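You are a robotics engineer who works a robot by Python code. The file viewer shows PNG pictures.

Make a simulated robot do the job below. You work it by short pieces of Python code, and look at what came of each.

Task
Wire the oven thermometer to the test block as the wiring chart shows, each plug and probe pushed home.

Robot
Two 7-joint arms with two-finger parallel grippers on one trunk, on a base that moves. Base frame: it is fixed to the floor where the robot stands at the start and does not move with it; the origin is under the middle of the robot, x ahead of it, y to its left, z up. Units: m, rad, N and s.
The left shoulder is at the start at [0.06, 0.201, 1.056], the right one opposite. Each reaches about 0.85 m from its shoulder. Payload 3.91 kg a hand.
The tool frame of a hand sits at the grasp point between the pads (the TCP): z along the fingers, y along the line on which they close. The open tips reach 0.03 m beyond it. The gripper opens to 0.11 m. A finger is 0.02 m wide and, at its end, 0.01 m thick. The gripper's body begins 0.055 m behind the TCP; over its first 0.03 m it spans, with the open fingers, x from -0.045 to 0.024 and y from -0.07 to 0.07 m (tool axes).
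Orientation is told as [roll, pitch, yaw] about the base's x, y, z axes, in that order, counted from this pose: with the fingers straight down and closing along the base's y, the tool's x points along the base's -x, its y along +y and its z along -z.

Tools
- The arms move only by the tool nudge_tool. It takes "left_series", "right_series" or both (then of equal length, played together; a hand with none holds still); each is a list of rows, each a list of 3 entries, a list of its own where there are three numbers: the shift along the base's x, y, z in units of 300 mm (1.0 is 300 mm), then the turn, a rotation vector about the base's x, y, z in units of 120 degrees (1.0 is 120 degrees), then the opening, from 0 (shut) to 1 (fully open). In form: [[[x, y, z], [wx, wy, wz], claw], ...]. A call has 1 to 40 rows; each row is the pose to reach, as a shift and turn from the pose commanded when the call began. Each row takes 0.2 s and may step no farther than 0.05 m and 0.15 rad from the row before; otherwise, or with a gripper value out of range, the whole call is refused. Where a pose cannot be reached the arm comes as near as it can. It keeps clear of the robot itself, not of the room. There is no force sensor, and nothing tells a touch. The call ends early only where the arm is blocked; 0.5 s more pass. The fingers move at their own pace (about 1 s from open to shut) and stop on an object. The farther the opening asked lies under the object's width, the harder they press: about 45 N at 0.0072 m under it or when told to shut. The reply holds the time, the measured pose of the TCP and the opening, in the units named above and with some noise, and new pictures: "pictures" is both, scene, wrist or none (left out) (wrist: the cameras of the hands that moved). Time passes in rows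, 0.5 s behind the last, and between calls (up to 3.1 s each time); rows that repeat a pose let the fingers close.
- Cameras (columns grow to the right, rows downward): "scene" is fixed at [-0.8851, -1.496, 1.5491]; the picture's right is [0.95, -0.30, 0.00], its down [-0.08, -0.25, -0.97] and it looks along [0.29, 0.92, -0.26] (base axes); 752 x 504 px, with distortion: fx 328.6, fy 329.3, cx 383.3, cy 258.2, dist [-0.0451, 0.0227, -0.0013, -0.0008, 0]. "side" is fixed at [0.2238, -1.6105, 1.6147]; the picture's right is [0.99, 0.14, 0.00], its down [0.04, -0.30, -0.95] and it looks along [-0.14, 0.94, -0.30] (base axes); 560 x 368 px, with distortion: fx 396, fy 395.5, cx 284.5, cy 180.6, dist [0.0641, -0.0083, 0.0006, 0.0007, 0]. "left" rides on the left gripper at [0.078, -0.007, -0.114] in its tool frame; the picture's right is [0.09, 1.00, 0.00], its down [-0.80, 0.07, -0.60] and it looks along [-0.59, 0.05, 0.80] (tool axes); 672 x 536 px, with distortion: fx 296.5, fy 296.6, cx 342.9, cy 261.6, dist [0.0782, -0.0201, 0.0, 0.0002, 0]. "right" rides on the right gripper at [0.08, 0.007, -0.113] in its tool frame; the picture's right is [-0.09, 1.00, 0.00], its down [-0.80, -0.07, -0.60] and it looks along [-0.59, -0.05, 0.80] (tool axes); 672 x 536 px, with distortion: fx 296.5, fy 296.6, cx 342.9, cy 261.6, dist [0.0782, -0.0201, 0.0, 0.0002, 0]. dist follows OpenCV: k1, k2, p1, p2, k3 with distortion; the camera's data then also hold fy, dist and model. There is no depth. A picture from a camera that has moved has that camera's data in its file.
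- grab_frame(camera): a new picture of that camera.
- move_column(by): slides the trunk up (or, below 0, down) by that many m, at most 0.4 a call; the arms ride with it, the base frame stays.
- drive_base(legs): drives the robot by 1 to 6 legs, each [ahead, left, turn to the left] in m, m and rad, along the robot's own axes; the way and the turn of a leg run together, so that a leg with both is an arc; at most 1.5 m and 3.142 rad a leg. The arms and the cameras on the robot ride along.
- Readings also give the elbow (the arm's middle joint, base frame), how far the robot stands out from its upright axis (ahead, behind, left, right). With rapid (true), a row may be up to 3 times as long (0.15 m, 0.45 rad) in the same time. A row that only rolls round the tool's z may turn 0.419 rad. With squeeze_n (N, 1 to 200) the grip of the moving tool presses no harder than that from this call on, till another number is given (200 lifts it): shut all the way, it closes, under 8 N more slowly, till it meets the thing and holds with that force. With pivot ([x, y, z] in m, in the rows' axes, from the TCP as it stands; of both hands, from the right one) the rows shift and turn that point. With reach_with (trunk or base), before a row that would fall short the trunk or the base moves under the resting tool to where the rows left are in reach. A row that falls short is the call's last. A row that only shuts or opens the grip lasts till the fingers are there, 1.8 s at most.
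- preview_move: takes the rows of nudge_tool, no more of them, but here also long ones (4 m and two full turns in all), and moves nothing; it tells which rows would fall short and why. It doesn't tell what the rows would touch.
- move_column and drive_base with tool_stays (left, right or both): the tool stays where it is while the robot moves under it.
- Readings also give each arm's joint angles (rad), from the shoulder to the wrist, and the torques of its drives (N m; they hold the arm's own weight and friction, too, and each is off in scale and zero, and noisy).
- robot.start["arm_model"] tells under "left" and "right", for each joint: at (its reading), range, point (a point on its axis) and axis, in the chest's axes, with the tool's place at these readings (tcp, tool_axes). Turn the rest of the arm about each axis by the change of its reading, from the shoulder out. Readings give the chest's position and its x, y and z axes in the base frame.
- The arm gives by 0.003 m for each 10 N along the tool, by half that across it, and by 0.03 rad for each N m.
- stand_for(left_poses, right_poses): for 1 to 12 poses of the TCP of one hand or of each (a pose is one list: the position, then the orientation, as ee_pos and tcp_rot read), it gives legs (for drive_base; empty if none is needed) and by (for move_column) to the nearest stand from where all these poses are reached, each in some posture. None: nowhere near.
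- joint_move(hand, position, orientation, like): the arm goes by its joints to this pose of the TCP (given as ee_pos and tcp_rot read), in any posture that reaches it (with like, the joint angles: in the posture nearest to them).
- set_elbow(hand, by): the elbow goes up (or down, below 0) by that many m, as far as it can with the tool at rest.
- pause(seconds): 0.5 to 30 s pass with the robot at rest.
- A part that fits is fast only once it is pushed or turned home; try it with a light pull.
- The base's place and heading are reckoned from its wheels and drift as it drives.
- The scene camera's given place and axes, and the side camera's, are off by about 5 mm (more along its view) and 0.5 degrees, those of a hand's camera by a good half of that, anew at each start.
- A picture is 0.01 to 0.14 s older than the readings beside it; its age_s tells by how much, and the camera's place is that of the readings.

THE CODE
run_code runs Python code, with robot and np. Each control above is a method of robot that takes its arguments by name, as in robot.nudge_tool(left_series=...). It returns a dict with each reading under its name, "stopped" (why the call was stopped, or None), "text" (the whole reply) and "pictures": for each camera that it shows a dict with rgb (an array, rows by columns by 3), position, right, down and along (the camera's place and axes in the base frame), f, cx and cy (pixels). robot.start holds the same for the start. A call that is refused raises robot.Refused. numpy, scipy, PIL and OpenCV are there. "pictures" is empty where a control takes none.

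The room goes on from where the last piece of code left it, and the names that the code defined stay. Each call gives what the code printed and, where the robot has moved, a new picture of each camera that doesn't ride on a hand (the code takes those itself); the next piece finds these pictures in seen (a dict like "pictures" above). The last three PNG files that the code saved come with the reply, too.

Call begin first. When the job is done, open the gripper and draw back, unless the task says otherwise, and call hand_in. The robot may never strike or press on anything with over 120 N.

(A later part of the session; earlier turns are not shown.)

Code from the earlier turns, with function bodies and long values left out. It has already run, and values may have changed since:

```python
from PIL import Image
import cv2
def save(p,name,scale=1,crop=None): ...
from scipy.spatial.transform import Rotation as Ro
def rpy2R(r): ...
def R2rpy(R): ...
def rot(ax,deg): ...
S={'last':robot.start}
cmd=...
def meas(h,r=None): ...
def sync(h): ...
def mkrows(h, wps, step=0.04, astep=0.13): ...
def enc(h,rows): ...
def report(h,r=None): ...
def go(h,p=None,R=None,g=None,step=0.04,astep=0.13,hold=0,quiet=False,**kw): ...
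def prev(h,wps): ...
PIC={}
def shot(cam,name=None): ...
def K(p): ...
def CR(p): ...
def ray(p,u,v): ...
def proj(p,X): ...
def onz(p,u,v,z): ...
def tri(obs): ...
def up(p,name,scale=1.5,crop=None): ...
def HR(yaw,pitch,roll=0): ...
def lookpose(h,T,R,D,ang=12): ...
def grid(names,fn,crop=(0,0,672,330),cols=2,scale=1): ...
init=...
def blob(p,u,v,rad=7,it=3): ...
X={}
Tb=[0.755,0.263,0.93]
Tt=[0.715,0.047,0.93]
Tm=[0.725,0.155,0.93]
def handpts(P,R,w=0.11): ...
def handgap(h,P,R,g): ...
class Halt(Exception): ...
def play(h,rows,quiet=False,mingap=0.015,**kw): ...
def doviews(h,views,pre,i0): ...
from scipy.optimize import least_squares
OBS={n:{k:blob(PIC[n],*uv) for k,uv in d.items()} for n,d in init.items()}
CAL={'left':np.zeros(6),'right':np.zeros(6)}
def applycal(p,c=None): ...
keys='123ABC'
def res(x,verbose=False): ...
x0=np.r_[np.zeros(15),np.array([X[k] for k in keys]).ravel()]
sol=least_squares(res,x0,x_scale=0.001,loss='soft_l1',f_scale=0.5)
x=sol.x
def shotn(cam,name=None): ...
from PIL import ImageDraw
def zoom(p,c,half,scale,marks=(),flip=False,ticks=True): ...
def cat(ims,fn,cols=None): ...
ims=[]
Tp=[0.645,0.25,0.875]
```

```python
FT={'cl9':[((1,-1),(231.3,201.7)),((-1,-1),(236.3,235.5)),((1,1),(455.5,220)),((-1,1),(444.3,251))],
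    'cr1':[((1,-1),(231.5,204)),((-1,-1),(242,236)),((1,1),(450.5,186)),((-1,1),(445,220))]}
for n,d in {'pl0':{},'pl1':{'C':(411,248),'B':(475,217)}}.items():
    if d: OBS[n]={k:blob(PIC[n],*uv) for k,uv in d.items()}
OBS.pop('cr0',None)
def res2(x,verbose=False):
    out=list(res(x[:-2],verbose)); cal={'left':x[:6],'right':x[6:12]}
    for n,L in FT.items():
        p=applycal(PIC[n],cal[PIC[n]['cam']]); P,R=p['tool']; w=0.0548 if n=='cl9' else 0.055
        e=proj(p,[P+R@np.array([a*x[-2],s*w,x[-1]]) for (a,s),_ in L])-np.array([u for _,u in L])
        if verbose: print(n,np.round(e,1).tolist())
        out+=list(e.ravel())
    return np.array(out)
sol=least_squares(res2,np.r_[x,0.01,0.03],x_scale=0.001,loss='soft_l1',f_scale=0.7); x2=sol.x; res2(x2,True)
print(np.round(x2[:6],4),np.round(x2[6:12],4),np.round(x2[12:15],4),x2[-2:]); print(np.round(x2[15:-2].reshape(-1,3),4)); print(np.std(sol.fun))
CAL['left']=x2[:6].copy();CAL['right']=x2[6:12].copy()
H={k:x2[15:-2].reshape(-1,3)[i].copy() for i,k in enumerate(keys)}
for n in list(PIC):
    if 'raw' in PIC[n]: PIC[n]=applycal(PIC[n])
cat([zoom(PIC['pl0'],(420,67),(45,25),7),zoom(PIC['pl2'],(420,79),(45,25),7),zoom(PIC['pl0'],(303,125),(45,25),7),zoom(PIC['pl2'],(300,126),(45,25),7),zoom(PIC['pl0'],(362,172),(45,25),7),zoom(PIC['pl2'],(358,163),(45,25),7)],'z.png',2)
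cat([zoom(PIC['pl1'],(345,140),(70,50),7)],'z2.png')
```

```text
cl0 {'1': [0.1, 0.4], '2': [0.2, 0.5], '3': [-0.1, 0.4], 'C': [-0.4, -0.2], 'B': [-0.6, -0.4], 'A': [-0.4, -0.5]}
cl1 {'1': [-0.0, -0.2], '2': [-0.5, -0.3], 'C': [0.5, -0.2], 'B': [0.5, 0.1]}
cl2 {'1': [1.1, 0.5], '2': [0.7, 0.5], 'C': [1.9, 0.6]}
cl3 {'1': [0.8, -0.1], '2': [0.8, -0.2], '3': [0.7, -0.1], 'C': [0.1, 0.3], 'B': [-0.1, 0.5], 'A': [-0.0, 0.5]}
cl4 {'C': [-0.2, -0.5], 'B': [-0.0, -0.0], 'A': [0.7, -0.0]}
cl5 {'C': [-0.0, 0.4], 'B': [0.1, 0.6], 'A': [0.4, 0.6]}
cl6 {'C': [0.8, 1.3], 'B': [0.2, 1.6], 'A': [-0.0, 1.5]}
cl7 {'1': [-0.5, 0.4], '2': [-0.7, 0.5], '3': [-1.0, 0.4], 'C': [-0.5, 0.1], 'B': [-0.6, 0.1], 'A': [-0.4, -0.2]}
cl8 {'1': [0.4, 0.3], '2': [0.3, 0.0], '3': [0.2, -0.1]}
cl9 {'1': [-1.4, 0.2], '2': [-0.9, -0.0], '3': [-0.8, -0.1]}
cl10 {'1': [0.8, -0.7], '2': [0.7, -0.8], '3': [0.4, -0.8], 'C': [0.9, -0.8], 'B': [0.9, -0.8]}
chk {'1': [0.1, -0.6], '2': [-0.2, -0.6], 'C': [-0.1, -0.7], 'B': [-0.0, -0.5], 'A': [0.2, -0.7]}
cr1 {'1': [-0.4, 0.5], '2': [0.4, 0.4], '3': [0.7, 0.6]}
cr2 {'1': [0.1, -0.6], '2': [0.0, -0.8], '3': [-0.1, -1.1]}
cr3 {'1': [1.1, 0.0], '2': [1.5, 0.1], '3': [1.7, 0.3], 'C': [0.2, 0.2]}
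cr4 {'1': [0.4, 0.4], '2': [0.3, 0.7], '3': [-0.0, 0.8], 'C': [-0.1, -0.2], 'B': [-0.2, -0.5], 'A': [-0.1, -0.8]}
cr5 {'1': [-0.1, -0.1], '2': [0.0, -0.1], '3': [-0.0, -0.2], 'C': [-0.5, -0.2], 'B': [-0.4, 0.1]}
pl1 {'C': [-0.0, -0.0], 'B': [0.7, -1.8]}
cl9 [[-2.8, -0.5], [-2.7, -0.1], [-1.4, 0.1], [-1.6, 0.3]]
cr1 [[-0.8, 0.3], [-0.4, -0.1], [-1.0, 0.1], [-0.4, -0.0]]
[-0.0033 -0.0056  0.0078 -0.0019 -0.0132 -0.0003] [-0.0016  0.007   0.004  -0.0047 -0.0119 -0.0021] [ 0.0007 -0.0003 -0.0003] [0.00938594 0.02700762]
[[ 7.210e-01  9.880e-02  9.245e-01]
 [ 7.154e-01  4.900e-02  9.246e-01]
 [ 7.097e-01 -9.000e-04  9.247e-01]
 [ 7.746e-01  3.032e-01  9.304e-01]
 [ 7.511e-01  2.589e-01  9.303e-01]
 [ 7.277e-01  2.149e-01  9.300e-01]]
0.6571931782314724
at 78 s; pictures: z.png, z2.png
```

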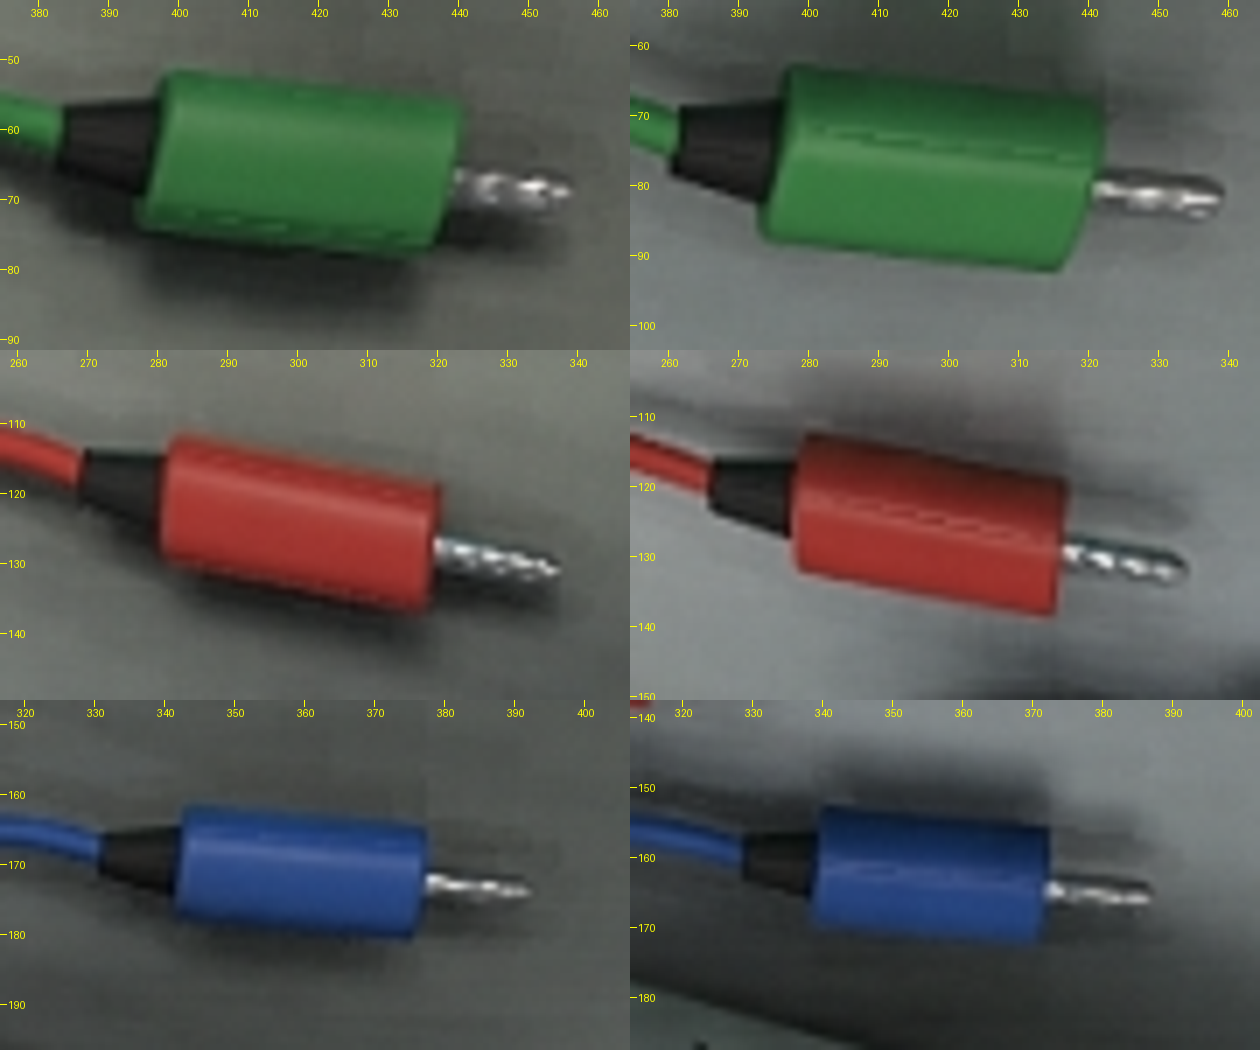

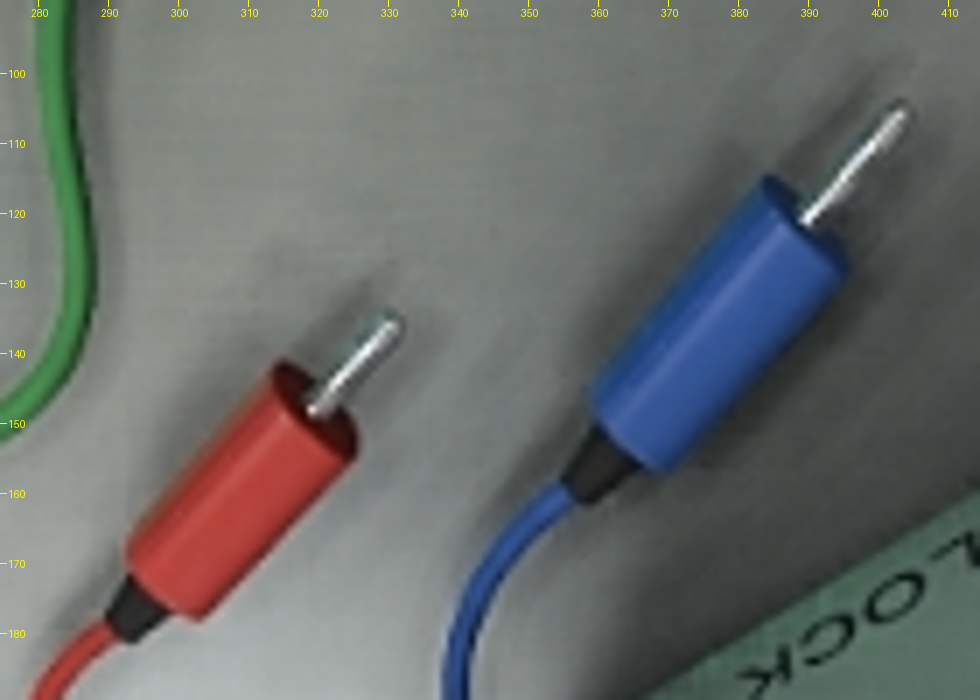

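```python
def T3(**kw):
    X,e=tri([(PIC[n],*uv) for n,uv in kw.items()]); return X,np.round(e,1).tolist()
F={}
for nm,kw in dict(
 gt=dict(pl0=(456.3,69),pl2=(459.5,82.3)),gs=dict(pl0=(438,67.7),pl2=(438.8,80.2)),gb=dict(pl0=(396,63.2),pl2=(394.5,75.4)),gc=dict(pl0=(383,61.2),pl2=(381,73.5)),
 rt=dict(pl0=(337.8,131.2),pl2=(334.2,132),pl1=(331.7,134.7)),rs=dict(pl0=(319.4,127.8),pl2=(316,128.8),pl1=(319.4,148.4)),rb=dict(pl0=(280.6,120.8),pl2=(278.4,122.1),pl1=(298,172.8)),
 bt=dict(pl0=(392.7,173.9),pl2=(387.5,165.8),pl1=(404.2,104.2)),bs=dict(pl0=(376.5,172.7),pl2=(371.7,164.6),pl1=(389.5,121.7)),bb=dict(pl0=(342,170.2),pl2=(339,161.6),pl1=(364.6,151.4)),
 blk_bot=dict(pl0=(295,193.5),pl2=(296,174.5),pl1=(357,196)),blk_top=dict(pl0=(285.5,221),pl2=(287,225.5),pl1=(360,241)),
 ).items():
    F[nm],e=T3(**kw); print(nm,np.round(F[nm],4),e)
for c in 'grb':
    d=F[c+'t']-F[c+'b']; print(c,np.linalg.norm(F[c+'t']-F[c+'s']),np.linalg.norm(F[c+'s']-F[c+'b']),np.degrees(np.arctan2(d[1],d[0])))
p=PIC['pl0']
def width(p,a,b,X): 
    o,d1=ray(p,*a); _,d2=ray(p,*b); return np.linalg.norm(d1-d2)*np.linalg.norm(X-o)
print(width(p,(301,114.8),(298.5,133.8),(F['rs']+F['rb'])/2),width(PIC['pl1'],(302.5,154),(315,166),(F['rs']+F['rb'])/2))
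p=PIC['cl7']
print('block',[np.round(onz(p,u,v,0.9302),3) for u,v in[(385,95),(531,158),(498,203),(361,155)]])
print('therm',[np.round(onz(p,u,v,0.9246),3) for u,v in[(124,107),(315,106),(319,220),(173,222)]])
print('jig',[np.round(onz(PIC['chk'],u/2,v/2,0.885),3) for u,v in[(772,186),(1234,222)]])
print('handle',T3(chk=(835/2,95/2),l2=(1045/2,358/2)) if 'raw' in PIC['l2'] else tri([(PIC['chk'],835/2,90/2),(PIC['l2'],1047/2,357/2)]))
print('mast',tri([(PIC['chk'],1255/2,142/2),(PIC['l2'],1340/2,487/2)]))
print('chart', np.round(tri([(PIC['cl7'],319,228),(PIC['cl8'],427,180),(PIC['cl9'],493,170)])[0],3))
```

```text
gt [0.6183 0.3336 0.8737] [[0.3, -0.0], [-0.3, -0.0]]
gs [0.6157 0.3208 0.8731] [[-0.4, 0.0], [0.4, 0.1]]
gb [0.609  0.2923 0.873 ] [[-0.3, -0.0], [0.3, 0.1]]
gc [0.6067 0.2836 0.8731] [[-0.1, -0.0], [0.2, 0.0]]
rt [0.6443 0.2471 0.875 ] [[-0.3, -0.8], [-0.1, 0.3], [0.6, -0.1]]
rs [0.6399 0.2336 0.8754] [[-0.5, -1.1], [-0.2, 0.4], [0.8, -0.2]]
rb [0.6318 0.2062 0.875 ] [[-0.0, -1.2], [-0.6, 0.3], [0.9, -0.1]]
bt [0.6818 0.2876 0.8756] [[0.1, -0.8], [-0.4, 0.1], [0.8, 0.2]]
bs [0.6784 0.2741 0.8765] [[-0.2, -1.0], [-0.4, 0.4], [1.1, -0.2]]
bb [0.6729 0.2465 0.8756] [[-0.2, -0.9], [-0.2, 0.2], [0.8, -0.0]]
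blk_bot [0.6884 0.2039 0.8704] [[0.0, -0.8], [0.1, -0.3], [0.7, 0.8]]
blk_top [0.6892 0.2027 0.928 ] [[-1.3, -0.1], [0.9, 0.2], [0.0, -0.3]]
g 0.01305737985622785 0.029259465768394756 77.29802382422925
r 0.01414603997464532 0.02854187281672499 72.99187071239346
b 0.013927537633852684 0.028145539817479803 77.87297077805196
0.012873560166326578 0.013148212532503317
block [array([0.686, 0.205, 0.93 ]), array([0.761, 0.342, 0.93 ]), array([0.805, 0.32 , 0.93 ]), array([0.734, 0.179, 0.93 ])]
therm [array([ 0.669, -0.025,  0.925]), array([0.687, 0.142, 0.925]), array([0.801, 0.125, 0.925]), array([ 0.782, -0.039,  0.925])]
jig [array([0.695, 0.371, 0.885]), array([0.746, 0.598, 0.885])]
handle (array([0.65318139, 0.38828327, 0.94767678]), [array([ 0.5, -0.9]), array([-0.6,  0.4])])
mast (array([0.68058111, 0.50873248, 0.99346031]), [array([ 0.4, -0.3]), array([-0.3,  0.1])])
chart [0.819 0.113 0.911]
at 78 s; pictures: none, as the robot has not moved
```

```python
p=PIC['cl9']; P,R=p['tool']
def toolplane(p,u,v,ax,val):
    P,R=p['tool']; o,d=ray(p,u,v); o=R.T@(o-P); d=R.T@d; return o+d*(val-o[ax])/d[ax]
im=zoom(p,(336,290),(330,140),2); im.save('z.png')
for uv in[(214,203),(192,228),(175,231),(150,255),(105,302)]: print(uv,np.round(toolplane(p,*uv,0,0.009),4))
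p=PIC['cr1']
for uv in[(95,327),(127,303),(560,276),(604,300)]: print(uv,np.round(toolplane(p,*uv,2,-0.055),4))
prev('left',[([0.675,0.26,1.0],HR(-60,0)),([0.675,0.26,0.90],HR(-102,0)),([0.655,0.30,0.90],HR(-130,0)),([0.645,0.29,0.90],HR(-130,45)),([0.65,0.22,1.03],HR(-100,0)),([0.70,0.03,0.96],HR(-70,-45))])
```

```text
(214, 203) [ 0.009  -0.0606  0.0246]
(192, 228) [ 0.009  -0.0615  0.0013]
(175, 231) [ 0.009  -0.0665 -0.0019]
(150, 255) [ 0.009  -0.0676 -0.0183]
(105, 302) [ 0.009  -0.068  -0.0412]
(95, 327) [ 0.0119 -0.0672 -0.055 ]
(127, 303) [ 0.0198 -0.0545 -0.055 ]
(560, 276) [ 0.0187  0.0566 -0.055 ]
(604, 300) [ 0.0094  0.0703 -0.055 ]
every row is in reach
at 78 s; pictures: scene, side, z.png
```

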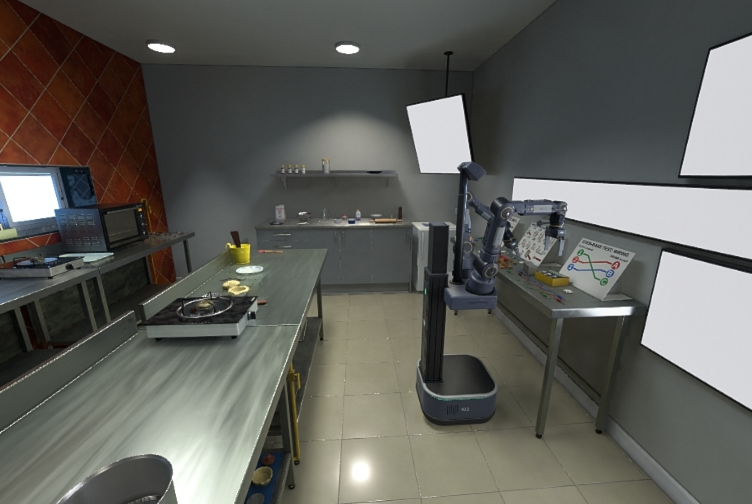

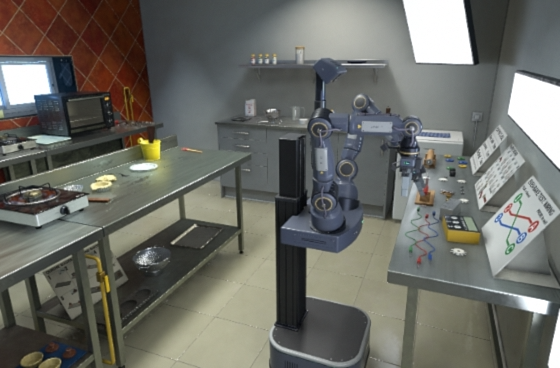

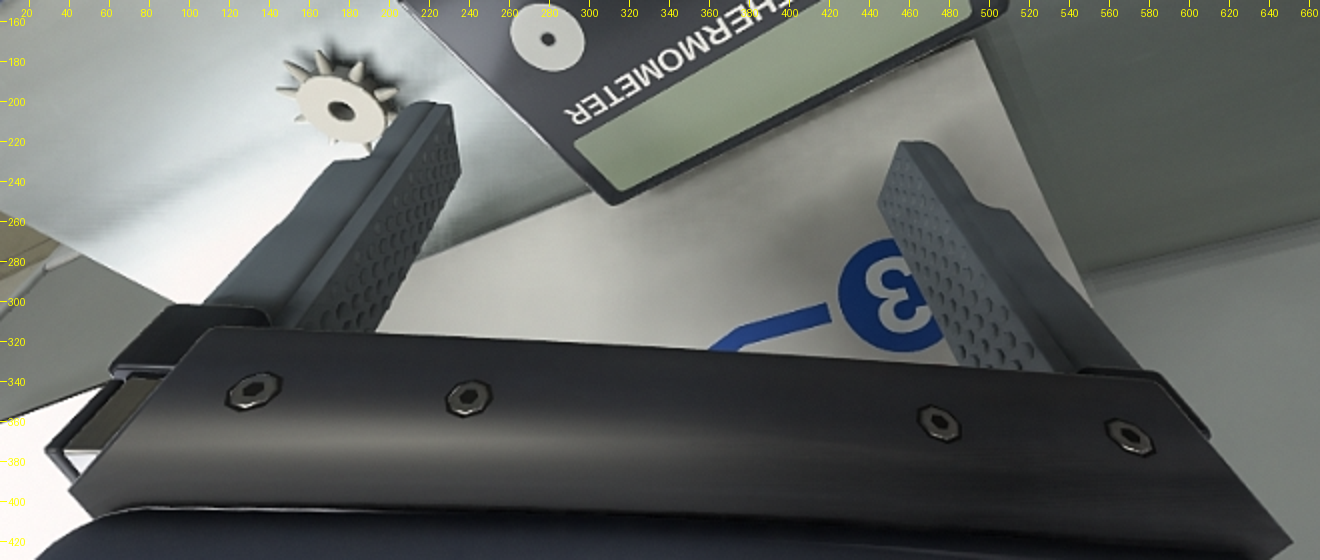

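```python
def servo(h,P,R=None,n=3,tol=0.0004,g=None,**kw):
    P=np.array(P,float); R=cmd[h]['R'] if R is None else R
    for i in range(n):
        sync(h); go(h,P,R,g,hold=1,quiet=True,**kw)
        p,Q=meas(h)
        if np.linalg.norm(p-P)<tol and np.linalg.norm(Ro.from_matrix(Q@R.T).as_rotvec())<0.005: break
    report(h)
def grip(h,g,n=1,**kw):
    return play(h,[(cmd[h]['p'],cmd[h]['R'],g)]*n,**kw)
Cb=(F['bs']+F['bb'])/2
sync('left')
go('left',[0.66,0.26,1.03],HR(-60,0),0.22)
servo('left',[Cb[0],Cb[1],0.975],HR(-102,0))
p=shotn('left','h1'); P,R=p['tool']
m=[(*u,'magenta') for u in proj(p,[F['bt'],F['bs'],F['bb']])]+[(*u,'cyan') for u in proj(p,[P+R@[0,0,z] for z in(0,0.027,0.1)])]
zoom(p,(340,160),(150,110),4,m).save('z.png')
print(S['last']['left_joint angles'])
```

```text
left t 80.1 p [0.6585 0.2598 1.0287] err mm [-1.5 -0.2 -1.3] rerr deg [ 0.2 -0.1 -0.1] w 0.0246 stop None
left t 82.6 p [0.6757 0.2593 0.9728] err mm [ 0.  -1.  -2.2] rerr deg [-0.1  0.   0.1] w 0.0246 stop None
[0.36, 0.599, 0.614, 1.635, -0.738, 1.185, -1.011]
at 83 s; pictures: scene, side, z.png
```

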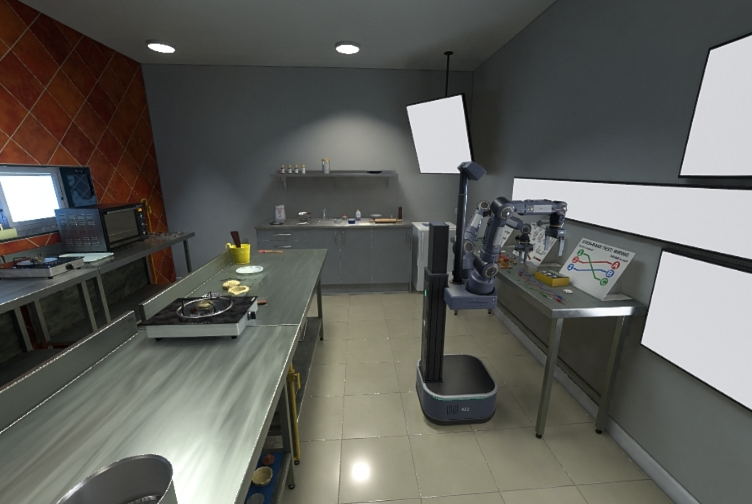

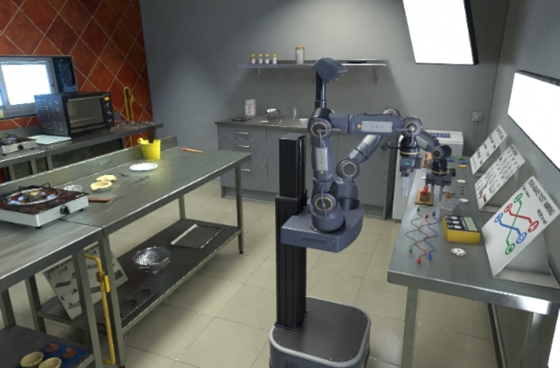

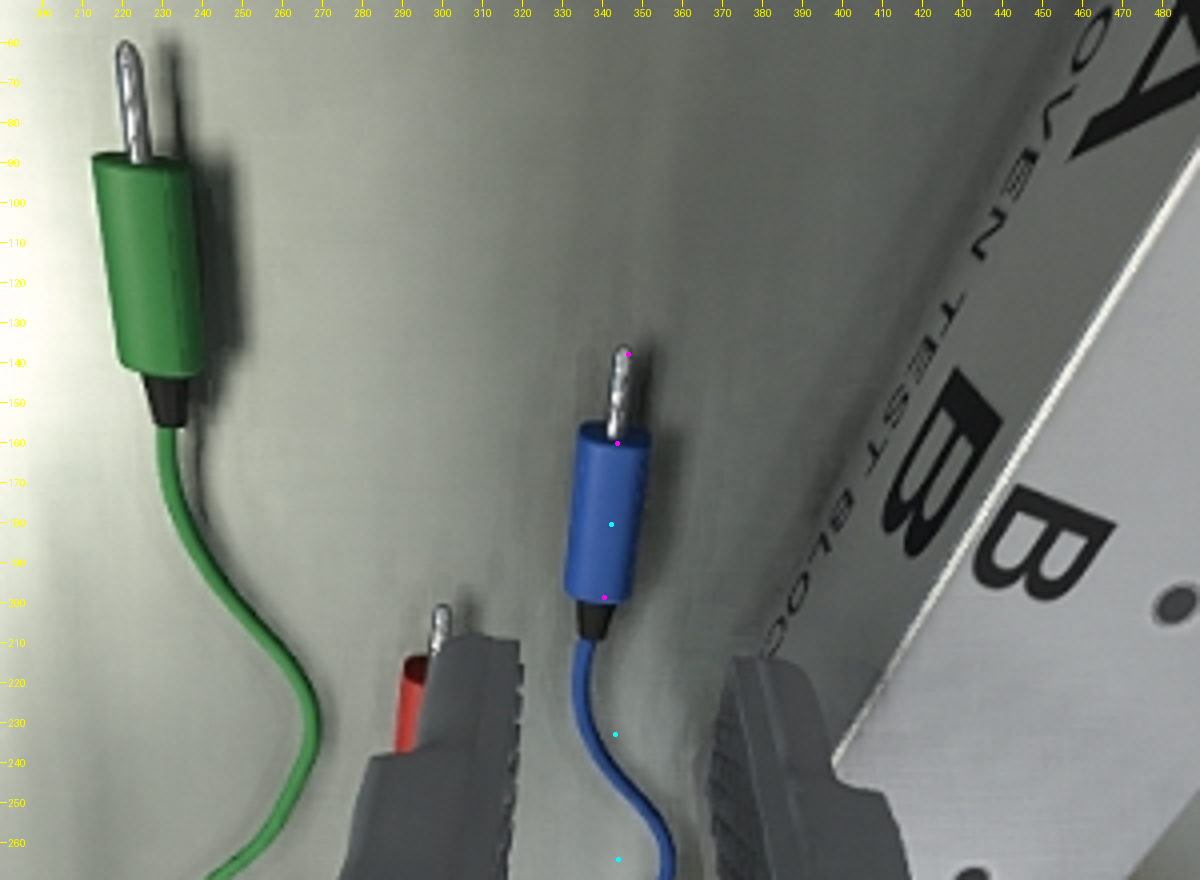

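```python
sync('left')
go('left',[Cb[0]-0.0007,Cb[1],0.93],HR(-102,0),step=0.02,hold=1)
go('left',[Cb[0]-0.0007,Cb[1],0.903],HR(-102,0),step=0.01,hold=1)
p=shotn('left','h2'); P,R=p['tool']
a=zoom(p,(340,200),(110,80),4,[(*u,'cyan') for u in proj(p,[P+R@[0,0,z] for z in(0,0.027)])])
a.save('z.png')
```

```text
left t 83.8 p [0.6762 0.261  0.9319] err mm [1.2 0.7 1.9] rerr deg [ 0.2  0.  -0.1] w 0.0246 stop None
left t 84.8 p [0.6753 0.2602 0.9039] err mm [ 0.3 -0.1  0.9] rerr deg [ 0.2  0.1 -0.2] w 0.0246 stop None
at 85 s; pictures: scene, side, z.png
```

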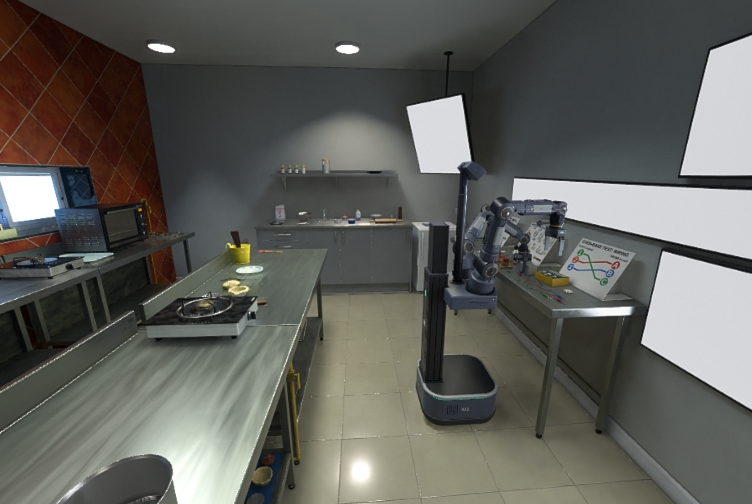

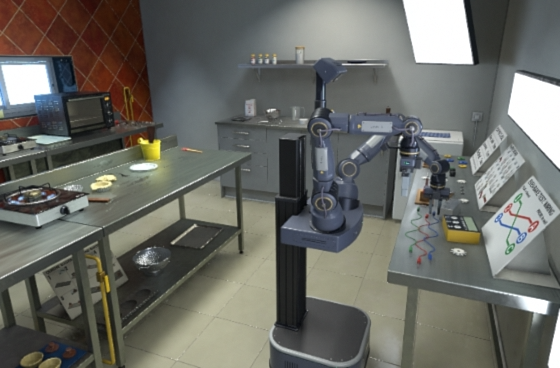

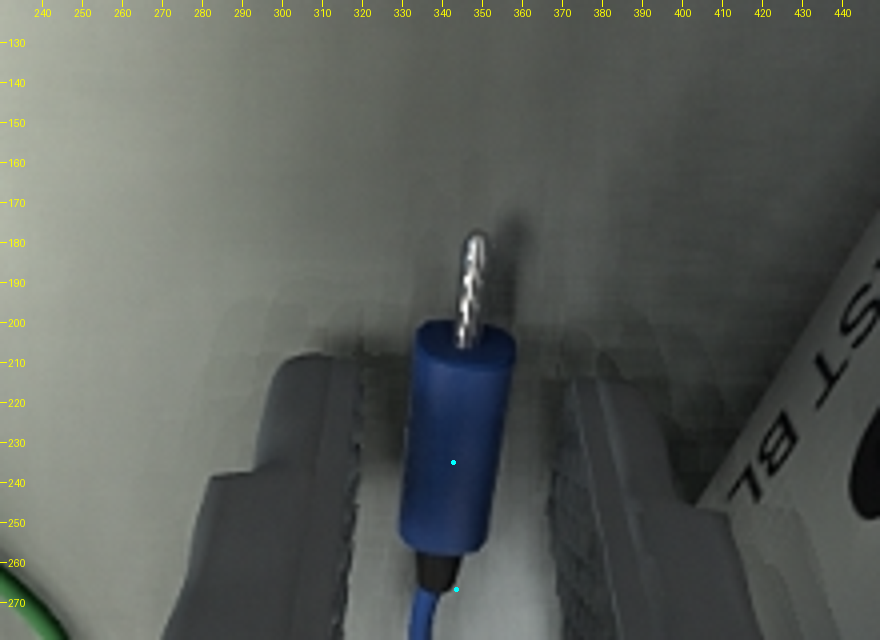

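```python
go('left',cmd['left']['p']+[0,0,-0.0042],hold=1)
grip('left',0.0,squeeze_n=25); grip('left',0.0,2)
go('left',cmd['left']['p']+[0,0,0.02],step=0.01,hold=1)
p=shotn('left','h3'); 
zoom(p,(340,180),(200,140),3).save('z.png')
```

```text
left t 85.4 p [0.6759 0.2623 0.9008] err mm [0.9 2.  2. ] rerr deg [ 0.2  0.1 -0.2] w 0.0246 stop None
left t 86.9 p [0.6759 0.2604 0.9001] err mm [0.9 0.1 1.3] rerr deg [ 0.2  0.3 -0.2] w 0.0117 stop None
left t 87.5 p [0.6757 0.2605 0.9002] err mm [0.7 0.2 1.4] rerr deg [ 0.3  0.3 -0. ] w 0.0116 stop None
left t 88.3 p [0.6763 0.2627 0.9202] err mm [1.3 2.4 1.4] rerr deg [ 0.4  0.3 -0.1] w 0.0116 stop None
at 88 s; pictures: scene, side, z.png
```

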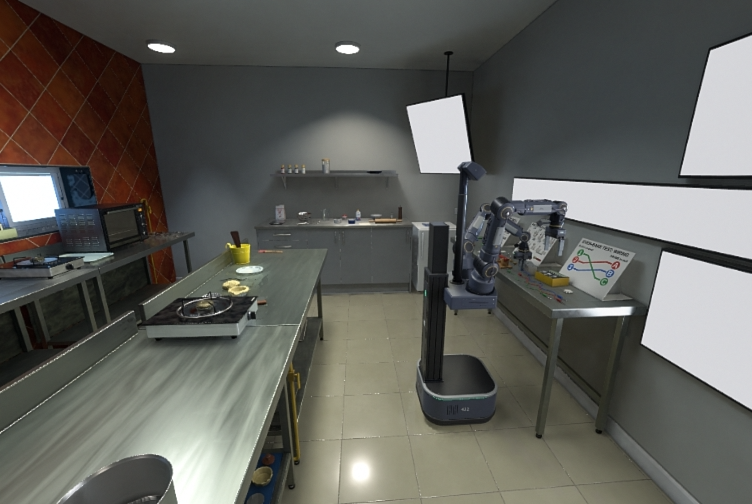

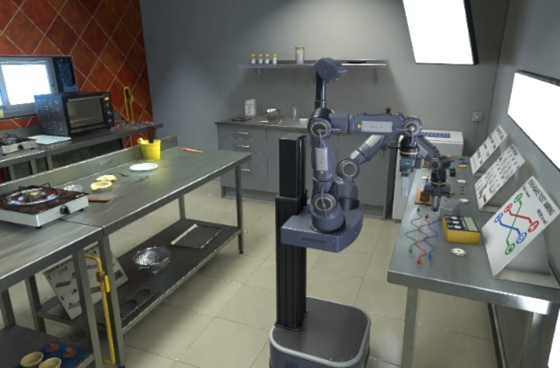

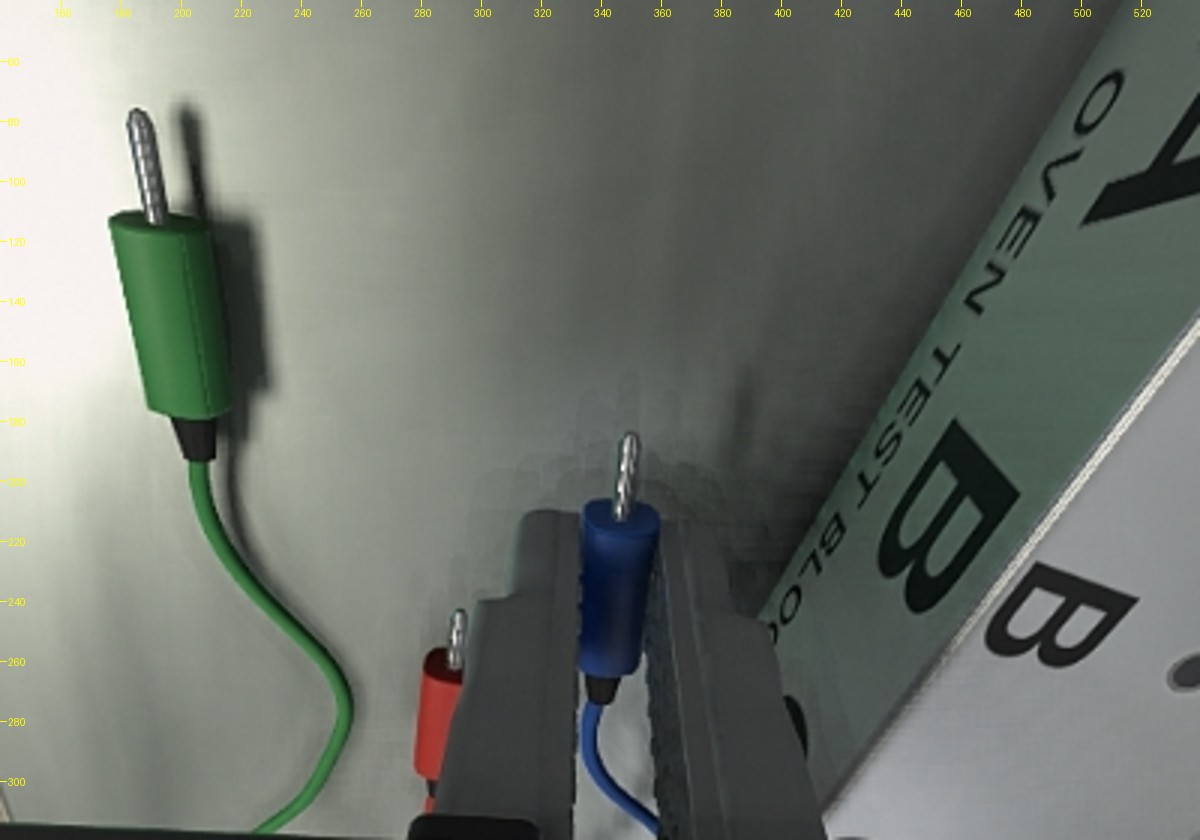

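```python
off=meas('left')[0]-cmd['left']['p']
go('left',[0.657,0.297,0.919],HR(-122,0),step=0.01,astep=0.08)
go('left',[0.657,0.297,0.8992],None,step=0.007,hold=1)
grip('left',0.16); grip('left',0.25)
go('left',[0.657,0.297,0.96],None,step=0.02,hold=2)
p=shotn('left','h4'); 
zoom(p,(340,180),(200,140),3).save('z.png')
```

```text
left t 89.8 p [0.6576 0.2968 0.9219] err mm [ 0.6 -0.2  2.9] rerr deg [ 0.2  0.  -0.1] w 0.0116 stop None
left t 90.8 p [0.658  0.2959 0.901 ] err mm [ 1.  -1.1  1.8] rerr deg [ 0.2  0.  -0. ] w 0.0116 stop None
left t 91.6 p [0.6584 0.2965 0.9019] err mm [ 1.4 -0.5  2.7] rerr deg [ 0.2  0.1 -0. ] w 0.0173 stop None
left t 92.5 p [0.6582 0.2967 0.9014] err mm [ 1.2 -0.3  2.2] rerr deg [ 0.1  0.4 -0. ] w 0.0272 stop None
left t 93.8 p [0.6577 0.2982 0.9621] err mm [0.7 1.2 2.1] rerr deg [ 0.2  0.3 -0. ] w 0.0272 stop None
at 94 s; pictures: scene, side, z.png
```

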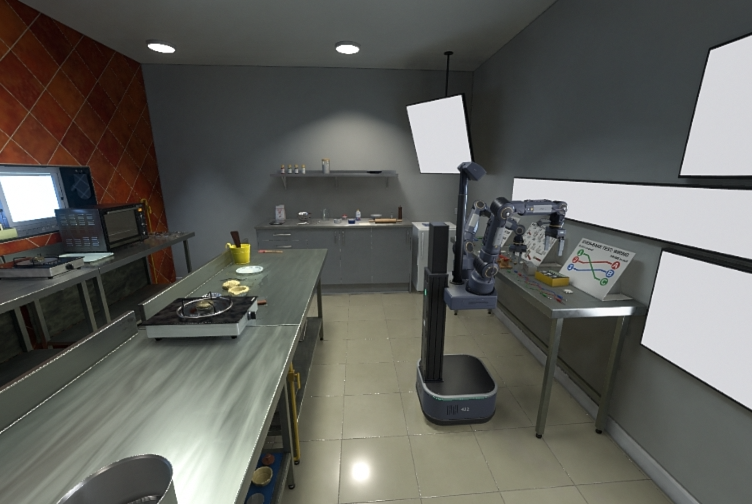

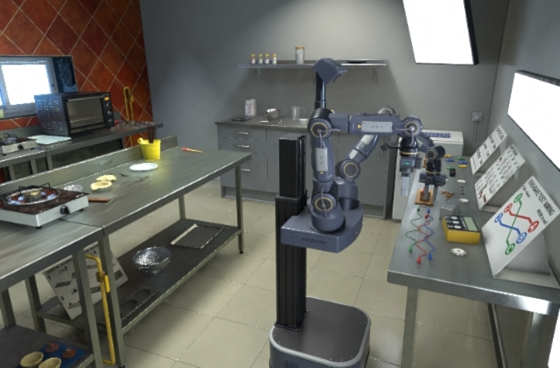

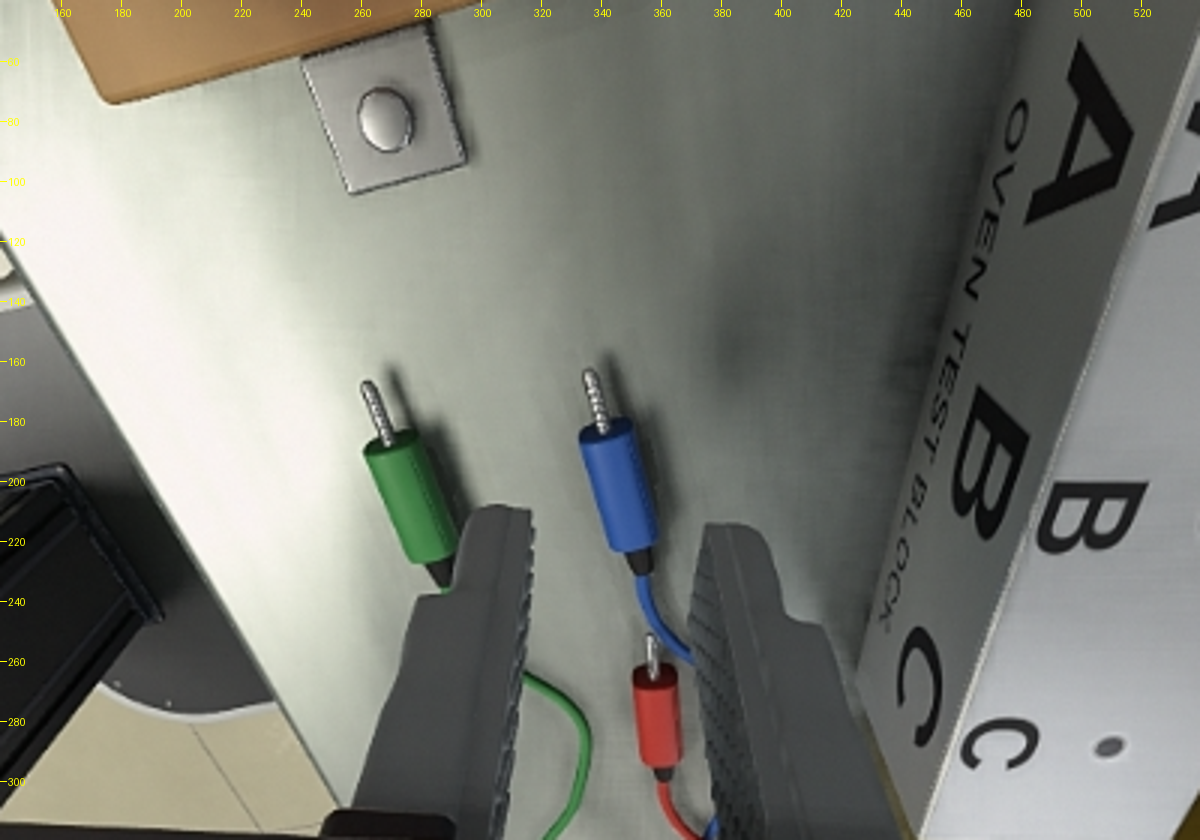

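```python
ZA=0.8757
def endpose(p,tip,sh,back,z=ZA):
    t,s,b=[onz(p,*u,z) for u in(tip,sh,back)]
    d=t-b; d/=np.linalg.norm(d); print('tip',np.round(t,4),'sh',np.round(s,4),'back',np.round(b,4),'yaw',np.degrees(np.arctan2(d[1],d[0])).round(1),'len',np.linalg.norm(t-s).round(4),np.linalg.norm(s-b).round(4))
    return s,d
s,d=endpose(PIC['h4'],(335.7,162.3),(341.2,183),(350.8,220.5))
def pickpose(s,d,tilt=45,shd=0.032,zt=0.870,clear=0.0008):
    yaw=np.degrees(np.arctan2(d[1],d[0])); R=HR(yaw-180,tilt); t=np.radians(tilt)
    P=s-d*shd; P[2]=zt+clear+0.028*np.cos(t)+0.0095*np.sin(t); return P,R
BOX={'block':([(0.686,0.205),(0.761,0.342),(0.805,0.32),(0.734,0.179)],0.931),'therm':([(0.669,-0.025),(0.687,0.142),(0.801,0.125),(0.782,-0.039)],0.926),
     'jig':([(0.695,0.371),(0.746,0.598),(0.63,0.62),(0.58,0.395)],0.89),'jigh':([(0.668,0.38),(0.70,0.52),(0.665,0.53),(0.637,0.387)],0.965),'mast':([(0.70,0.48),(0.73,0.62),(0.68,0.63),(0.655,0.49)],1.05),
     'table':([(0.40,-0.297),(0.75,1.15),(1.4,1.0),(1.05,-0.45)],0.87)}
def bodypts(w):
    L=[]
    for x in np.linspace(-0.045,0.024,6):
        for y in np.linspace(-0.062,0.062,13):
            for z in(-0.055,-0.065,-0.075,-0.085,-0.10,-0.12): L.append([x,y,z])
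    for a in np.linspace(0,2*np.pi,16):
        for z in(-0.14,-0.17,-0.2,-0.24): L.append([0.052*np.cos(a),0.052*np.sin(a),z])
    for x in(0.06,0.1):
        for y in(-0.03,0,0.03):
            for z in(-0.105,-0.14): L.append([x,y,z])
    return np.array(L)
def clearance(P,R,w=0.03):
    pts=P+bodypts(w)@R.T; out={}
    for k,(poly,zt) in BOX.items():
        c=(np.array(poly)*1000).astype(np.float32)
        dd=np.array([-cv2.pointPolygonTest(c,(float(q[0]*1000),float(q[1]*1000)),True)/1000 for q in pts]); dz=pts[:,2]-zt
        out[k]=round(float(np.where((dd>0)|(dz>0),np.hypot(np.maximum(dd,0),np.maximum(dz,0)),np.maximum(dd,dz)).min()),3)
    return out
for t in(45,40,35): 
    P,R=pickpose(s,d,t); print(t,np.round(P,4),clearance(P,R))
dr=F['rt']-F['rb']; dr/=np.linalg.norm(dr)
P,R=pickpose(F['rs'],dr,45); print('red',clearance(P,R))
for t in(45,50,55):
  for phi in(-90,-60,-45,-10):
    R=HR(phi,-t); print(t,phi,[clearance(H[k]+[0,0,0.032]-rot('z',phi)@[0.022,0,0],R) for k in '31'])
```

```text
tip [0.6622 0.3148 0.8757] sh [0.6592 0.3011 0.8757] back [0.6528 0.2729 0.8757] yaw 77.4 len 0.014 0.0289
45 [0.6523 0.2699 0.8973] {'block': -0.007, 'therm': 0.018, 'jig': 0.143, 'jigh': 0.133, 'mast': 0.219, 'table': 0.034}
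40 [0.6523 0.2699 0.8984] {'block': -0.002, 'therm': 0.027, 'jig': 0.14, 'jigh': 0.128, 'mast': 0.206, 'table': 0.042}
35 [0.6523 0.2699 0.8992] {'block': -0.003, 'therm': 0.036, 'jig': 0.137, 'jigh': 0.118, 'mast': 0.194, 'table': 0.048}
red {'block': 0.043, 'therm': 0.011, 'jig': 0.204, 'jigh': 0.198, 'mast': 0.287, 'table': 0.034}
45 -90 [{'block': 0.032, 'therm': 0.042, 'jig': 0.204, 'jigh': 0.191, 'mast': 0.256, 'table': 0.09}, {'block': 0.029, 'therm': 0.063, 'jig': 0.124, 'jigh': 0.094, 'mast': 0.159, 'table': 0.09}]
45 -60 [{'block': 0.064, 'therm': 0.052, 'jig': 0.22, 'jigh': 0.203, 'mast': 0.287, 'table': 0.09}, {'block': 0.047, 'therm': 0.057, 'jig': 0.136, 'jigh': 0.103, 'mast': 0.189, 'table': 0.09}]
45 -45 [{'block': 0.1, 'therm': 0.053, 'jig': 0.25, 'jigh': 0.235, 'mast': 0.323, 'table': 0.09}, {'block': 0.047, 'therm': 0.057, 'jig': 0.161, 'jigh': 0.136, 'mast': 0.225, 'table': 0.09}]
45 -10 [{'block': 0.144, 'therm': 0.064, 'jig': 0.314, 'jigh': 0.307, 'mast': 0.41, 'table': 0.09}, {'block': 0.065, 'therm': 0.064, 'jig': 0.22, 'jigh': 0.207, 'mast': 0.31, 'table': 0.09}]
50 -90 [{'block': 0.022, 'therm': 0.033, 'jig': 0.196, 'jigh': 0.182, 'mast': 0.243, 'table': 0.078}, {'block': 0.016, 'therm': 0.06, 'jig': 0.112, 'jigh': 0.091, 'mast': 0.145, 'table': 0.077}]
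50 -60 [{'block': 0.06, 'therm': 0.044, 'jig': 0.212, 'jigh': 0.2, 'mast': 0.275, 'table': 0.078}, {'block': 0.042, 'therm': 0.054, 'jig': 0.126, 'jigh': 0.1, 'mast': 0.177, 'table': 0.077}]
50 -45 [{'block': 0.098, 'therm': 0.048, 'jig': 0.243, 'jigh': 0.234, 'mast': 0.313, 'table': 0.078}, {'block': 0.042, 'therm': 0.054, 'jig': 0.153, 'jigh': 0.134, 'mast': 0.215, 'table': 0.077}]
50 -10 [{'block': 0.143, 'therm': 0.061, 'jig': 0.313, 'jigh': 0.307, 'mast': 0.41, 'table': 0.078}, {'block': 0.062, 'therm': 0.061, 'jig': 0.218, 'jigh': 0.207, 'mast': 0.31, 'table': 0.077}]
55 -90 [{'block': 0.016, 'therm': 0.025, 'jig': 0.19, 'jigh': 0.164, 'mast': 0.233, 'table': 0.065}, {'block': 0.004, 'therm': 0.057, 'jig': 0.102, 'jigh': 0.09, 'mast': 0.134, 'table': 0.065}]
55 -60 [{'block': 0.058, 'therm': 0.038, 'jig': 0.207, 'jigh': 0.19, 'mast': 0.266, 'table': 0.065}, {'block': 0.037, 'therm': 0.05, 'jig': 0.116, 'jigh': 0.1, 'mast': 0.166, 'table': 0.065}]
55 -45 [{'block': 0.095, 'therm': 0.043, 'jig': 0.239, 'jigh': 0.227, 'mast': 0.305, 'table': 0.065}, {'block': 0.037, 'therm': 0.05, 'jig': 0.145, 'jigh': 0.134, 'mast': 0.207, 'table': 0.065}]
55 -10 [{'block': 0.142, 'therm': 0.057, 'jig': 0.312, 'jigh': 0.306, 'mast': 0.41, 'table': 0.065}, {'block': 0.059, 'therm': 0.058, 'jig': 0.216, 'jigh': 0.206, 'mast': 0.31, 'table': 0.065}]
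at 94 s; pictures: none, as the robot has not moved
```

```python
c=s-d*0.014
for yaw in(70,66,62,58):
    dd=np.array([np.cos(np.radians(yaw)),np.sin(np.radians(yaw)),0])
    for t in(45,42):
        P,R=pickpose(c+dd*0.014,dd,t); print(yaw,t,np.round(P,4),clearance(P,R))
```

```text
70 45 [0.65   0.2705 0.8973] {'block': 0.001, 'therm': 0.02, 'jig': 0.136, 'jigh': 0.127, 'mast': 0.215, 'table': 0.034}
70 42 [0.65   0.2705 0.898 ] {'block': -0.0, 'therm': 0.025, 'jig': 0.134, 'jigh': 0.124, 'mast': 0.207, 'table': 0.039}
66 45 [0.6489 0.271  0.8973] {'block': 0.003, 'therm': 0.027, 'jig': 0.132, 'jigh': 0.123, 'mast': 0.213, 'table': 0.034}
66 42 [0.6489 0.271  0.898 ] {'block': 0.004, 'therm': 0.028, 'jig': 0.13, 'jigh': 0.12, 'mast': 0.205, 'table': 0.039}
62 45 [0.6477 0.2715 0.8973] {'block': 0.004, 'therm': 0.034, 'jig': 0.128, 'jigh': 0.119, 'mast': 0.21, 'table': 0.034}
62 42 [0.6477 0.2715 0.898 ] {'block': 0.006, 'therm': 0.034, 'jig': 0.126, 'jigh': 0.116, 'mast': 0.203, 'table': 0.039}
58 45 [0.6466 0.2722 0.8973] {'block': 0.009, 'therm': 0.041, 'jig': 0.123, 'jigh': 0.114, 'mast': 0.208, 'table': 0.034}
58 42 [0.6466 0.2722 0.898 ] {'block': 0.009, 'therm': 0.042, 'jig': 0.122, 'jigh': 0.111, 'mast': 0.201, 'table': 0.039}
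at 94 s; pictures: none, as the robot has not moved
```

```python
yaw=65; dd=np.array([np.cos(np.radians(yaw)),np.sin(np.radians(yaw)),0]); lat=np.array([-dd[1],dd[0],0])
Pk,Rk=pickpose(c+dd*0.014+lat*0.005,dd,45); print(Pk,clearance(Pk,Rk))
sync('left')
go('left',Pk+[0,0,0.10],HR(-118,10),0.32)
go('left',Pk+[0,0,0.08],Rk)
go('left',Pk+[0,0,0.025],Rk,step=0.015,hold=2)
print(S['last']['left_joint angles'],S['last']['left_elbow'])
p=shotn('left','h5'); 
zoom(p,(340,180),(150,110),4,[(*u,'magenta') for u in proj(p,[s,s+d*0.014,s-d*0.028])]).save('z.png')
```

```text
[0.6440339  0.27322847 0.8973165 ] {'block': 0.006, 'therm': 0.034, 'jig': 0.13, 'jigh': 0.122, 'mast': 0.211, 'table': 0.034}
left t 94.8 p [0.6459 0.271  0.9966] err mm [ 1.9 -2.2 -0.7] rerr deg [ 0.1 -0.3  0. ] w 0.0353 stop None
left t 96.3 p [0.6448 0.2723 0.9761] err mm [ 0.8 -0.9 -1.2] rerr deg [0.5 0.1 0. ] w 0.0353 stop None
left t 97.6 p [0.6437 0.2712 0.9216] err mm [-0.3 -2.  -0.7] rerr deg [ 0.3  0.1 -0.1] w 0.0353 stop None
[-0.038, 0.817, 0.372, 1.869, -1.375, 1.482, -0.527] [0.5128, 0.3603, 1.2792]
at 98 s; pictures: scene, side, z.png
```

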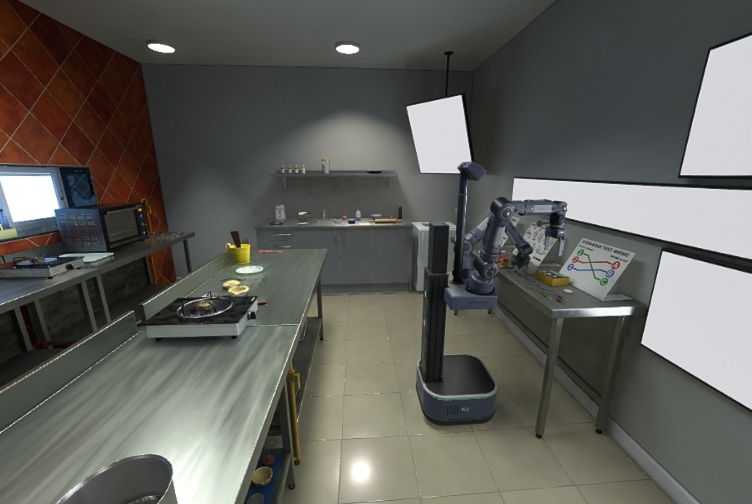

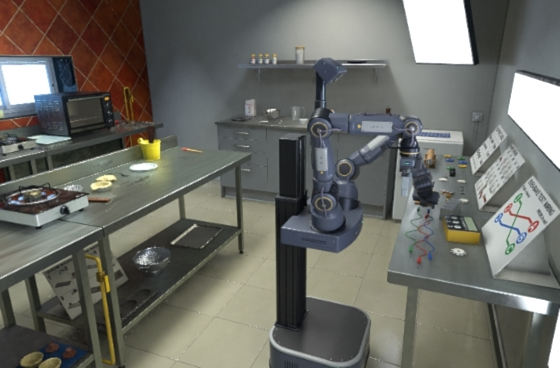

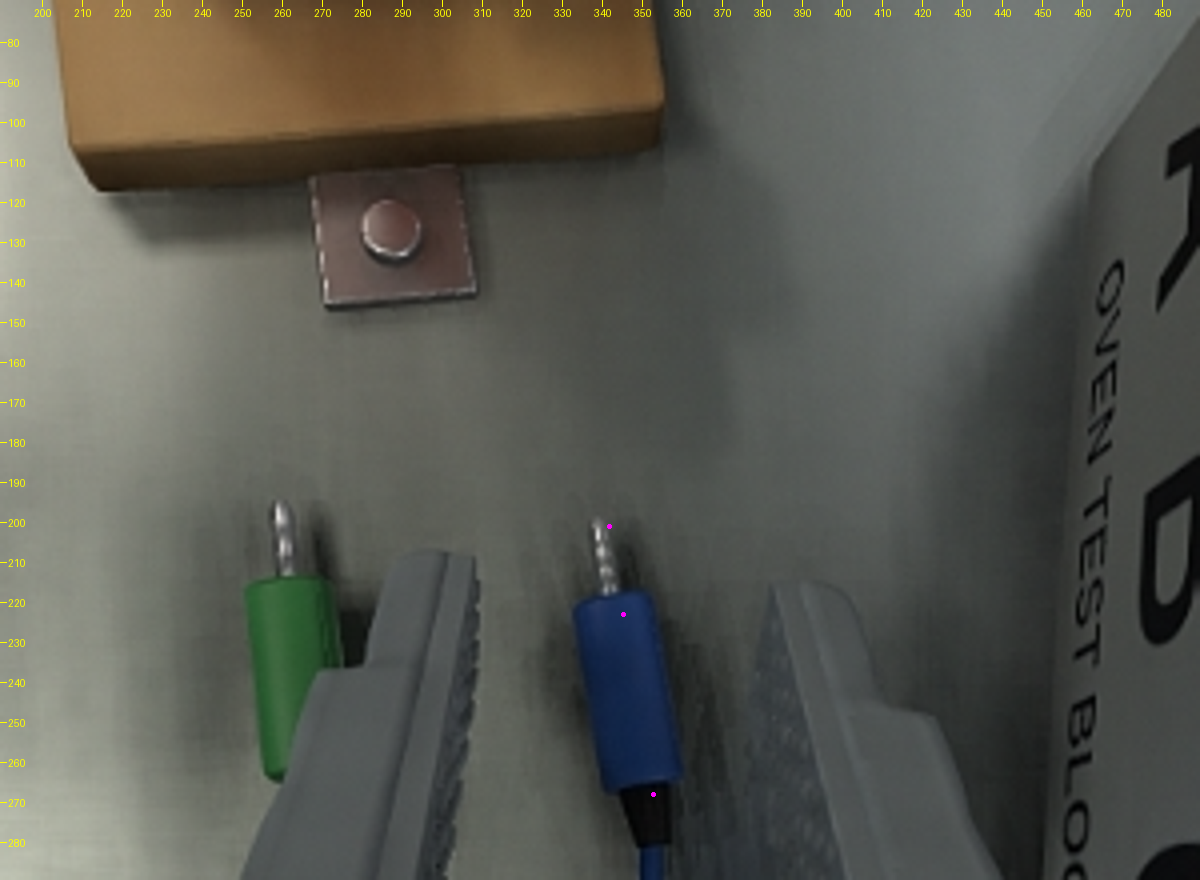

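```python
Pk2=Pk+dd*0.002+lat*0.001
go('left',Pk2+[0,0,0.004],Rk,step=0.007,hold=1)
e=meas('left')[0]-cmd['left']['p']
go('left',Pk2-[0,0,e[2]],Rk,step=0.007,hold=1)
p=shotn('left','h6')
grip('left',0.0,squeeze_n=45); grip('left',0.0,2)
q=shotn('left','h7')
go('left',cmd['left']['p']+[-0.004,0,0.03],step=0.01,hold=1)
q2=shotn('left','h8')
cat([zoom(a,(345,230),(50,70),4) for a in(p,q,q2)],'z.png')
```

```text
left t 98.9 p [0.645  0.2744 0.9011] err mm [ 1.  -1.1 -0.2] rerr deg [0.2 0.2 0. ] w 0.0353 stop None
left t 99.3 p [0.6457 0.2739 0.8973] err mm [ 1.7 -1.6 -0.2] rerr deg [0.4 0.1 0.1] w 0.0352 stop None
left t 100.1 p [0.6444 0.2752 0.8983] err mm [ 0.4 -0.3  0.8] rerr deg [ 0.4 -0.1 -0. ] w 0.0111 stop None
left t 100.6 p [0.6445 0.2752 0.8983] err mm [ 0.5 -0.3  0.8] rerr deg [ 0.4 -0.1  0.1] w 0.0111 stop None
left t 101.8 p [0.6407 0.2746 0.9276] err mm [ 0.7 -0.9  0.1] rerr deg [ 0.5 -0.   0. ] w 0.011 stop None
at 102 s; pictures: scene, side, z.png
```

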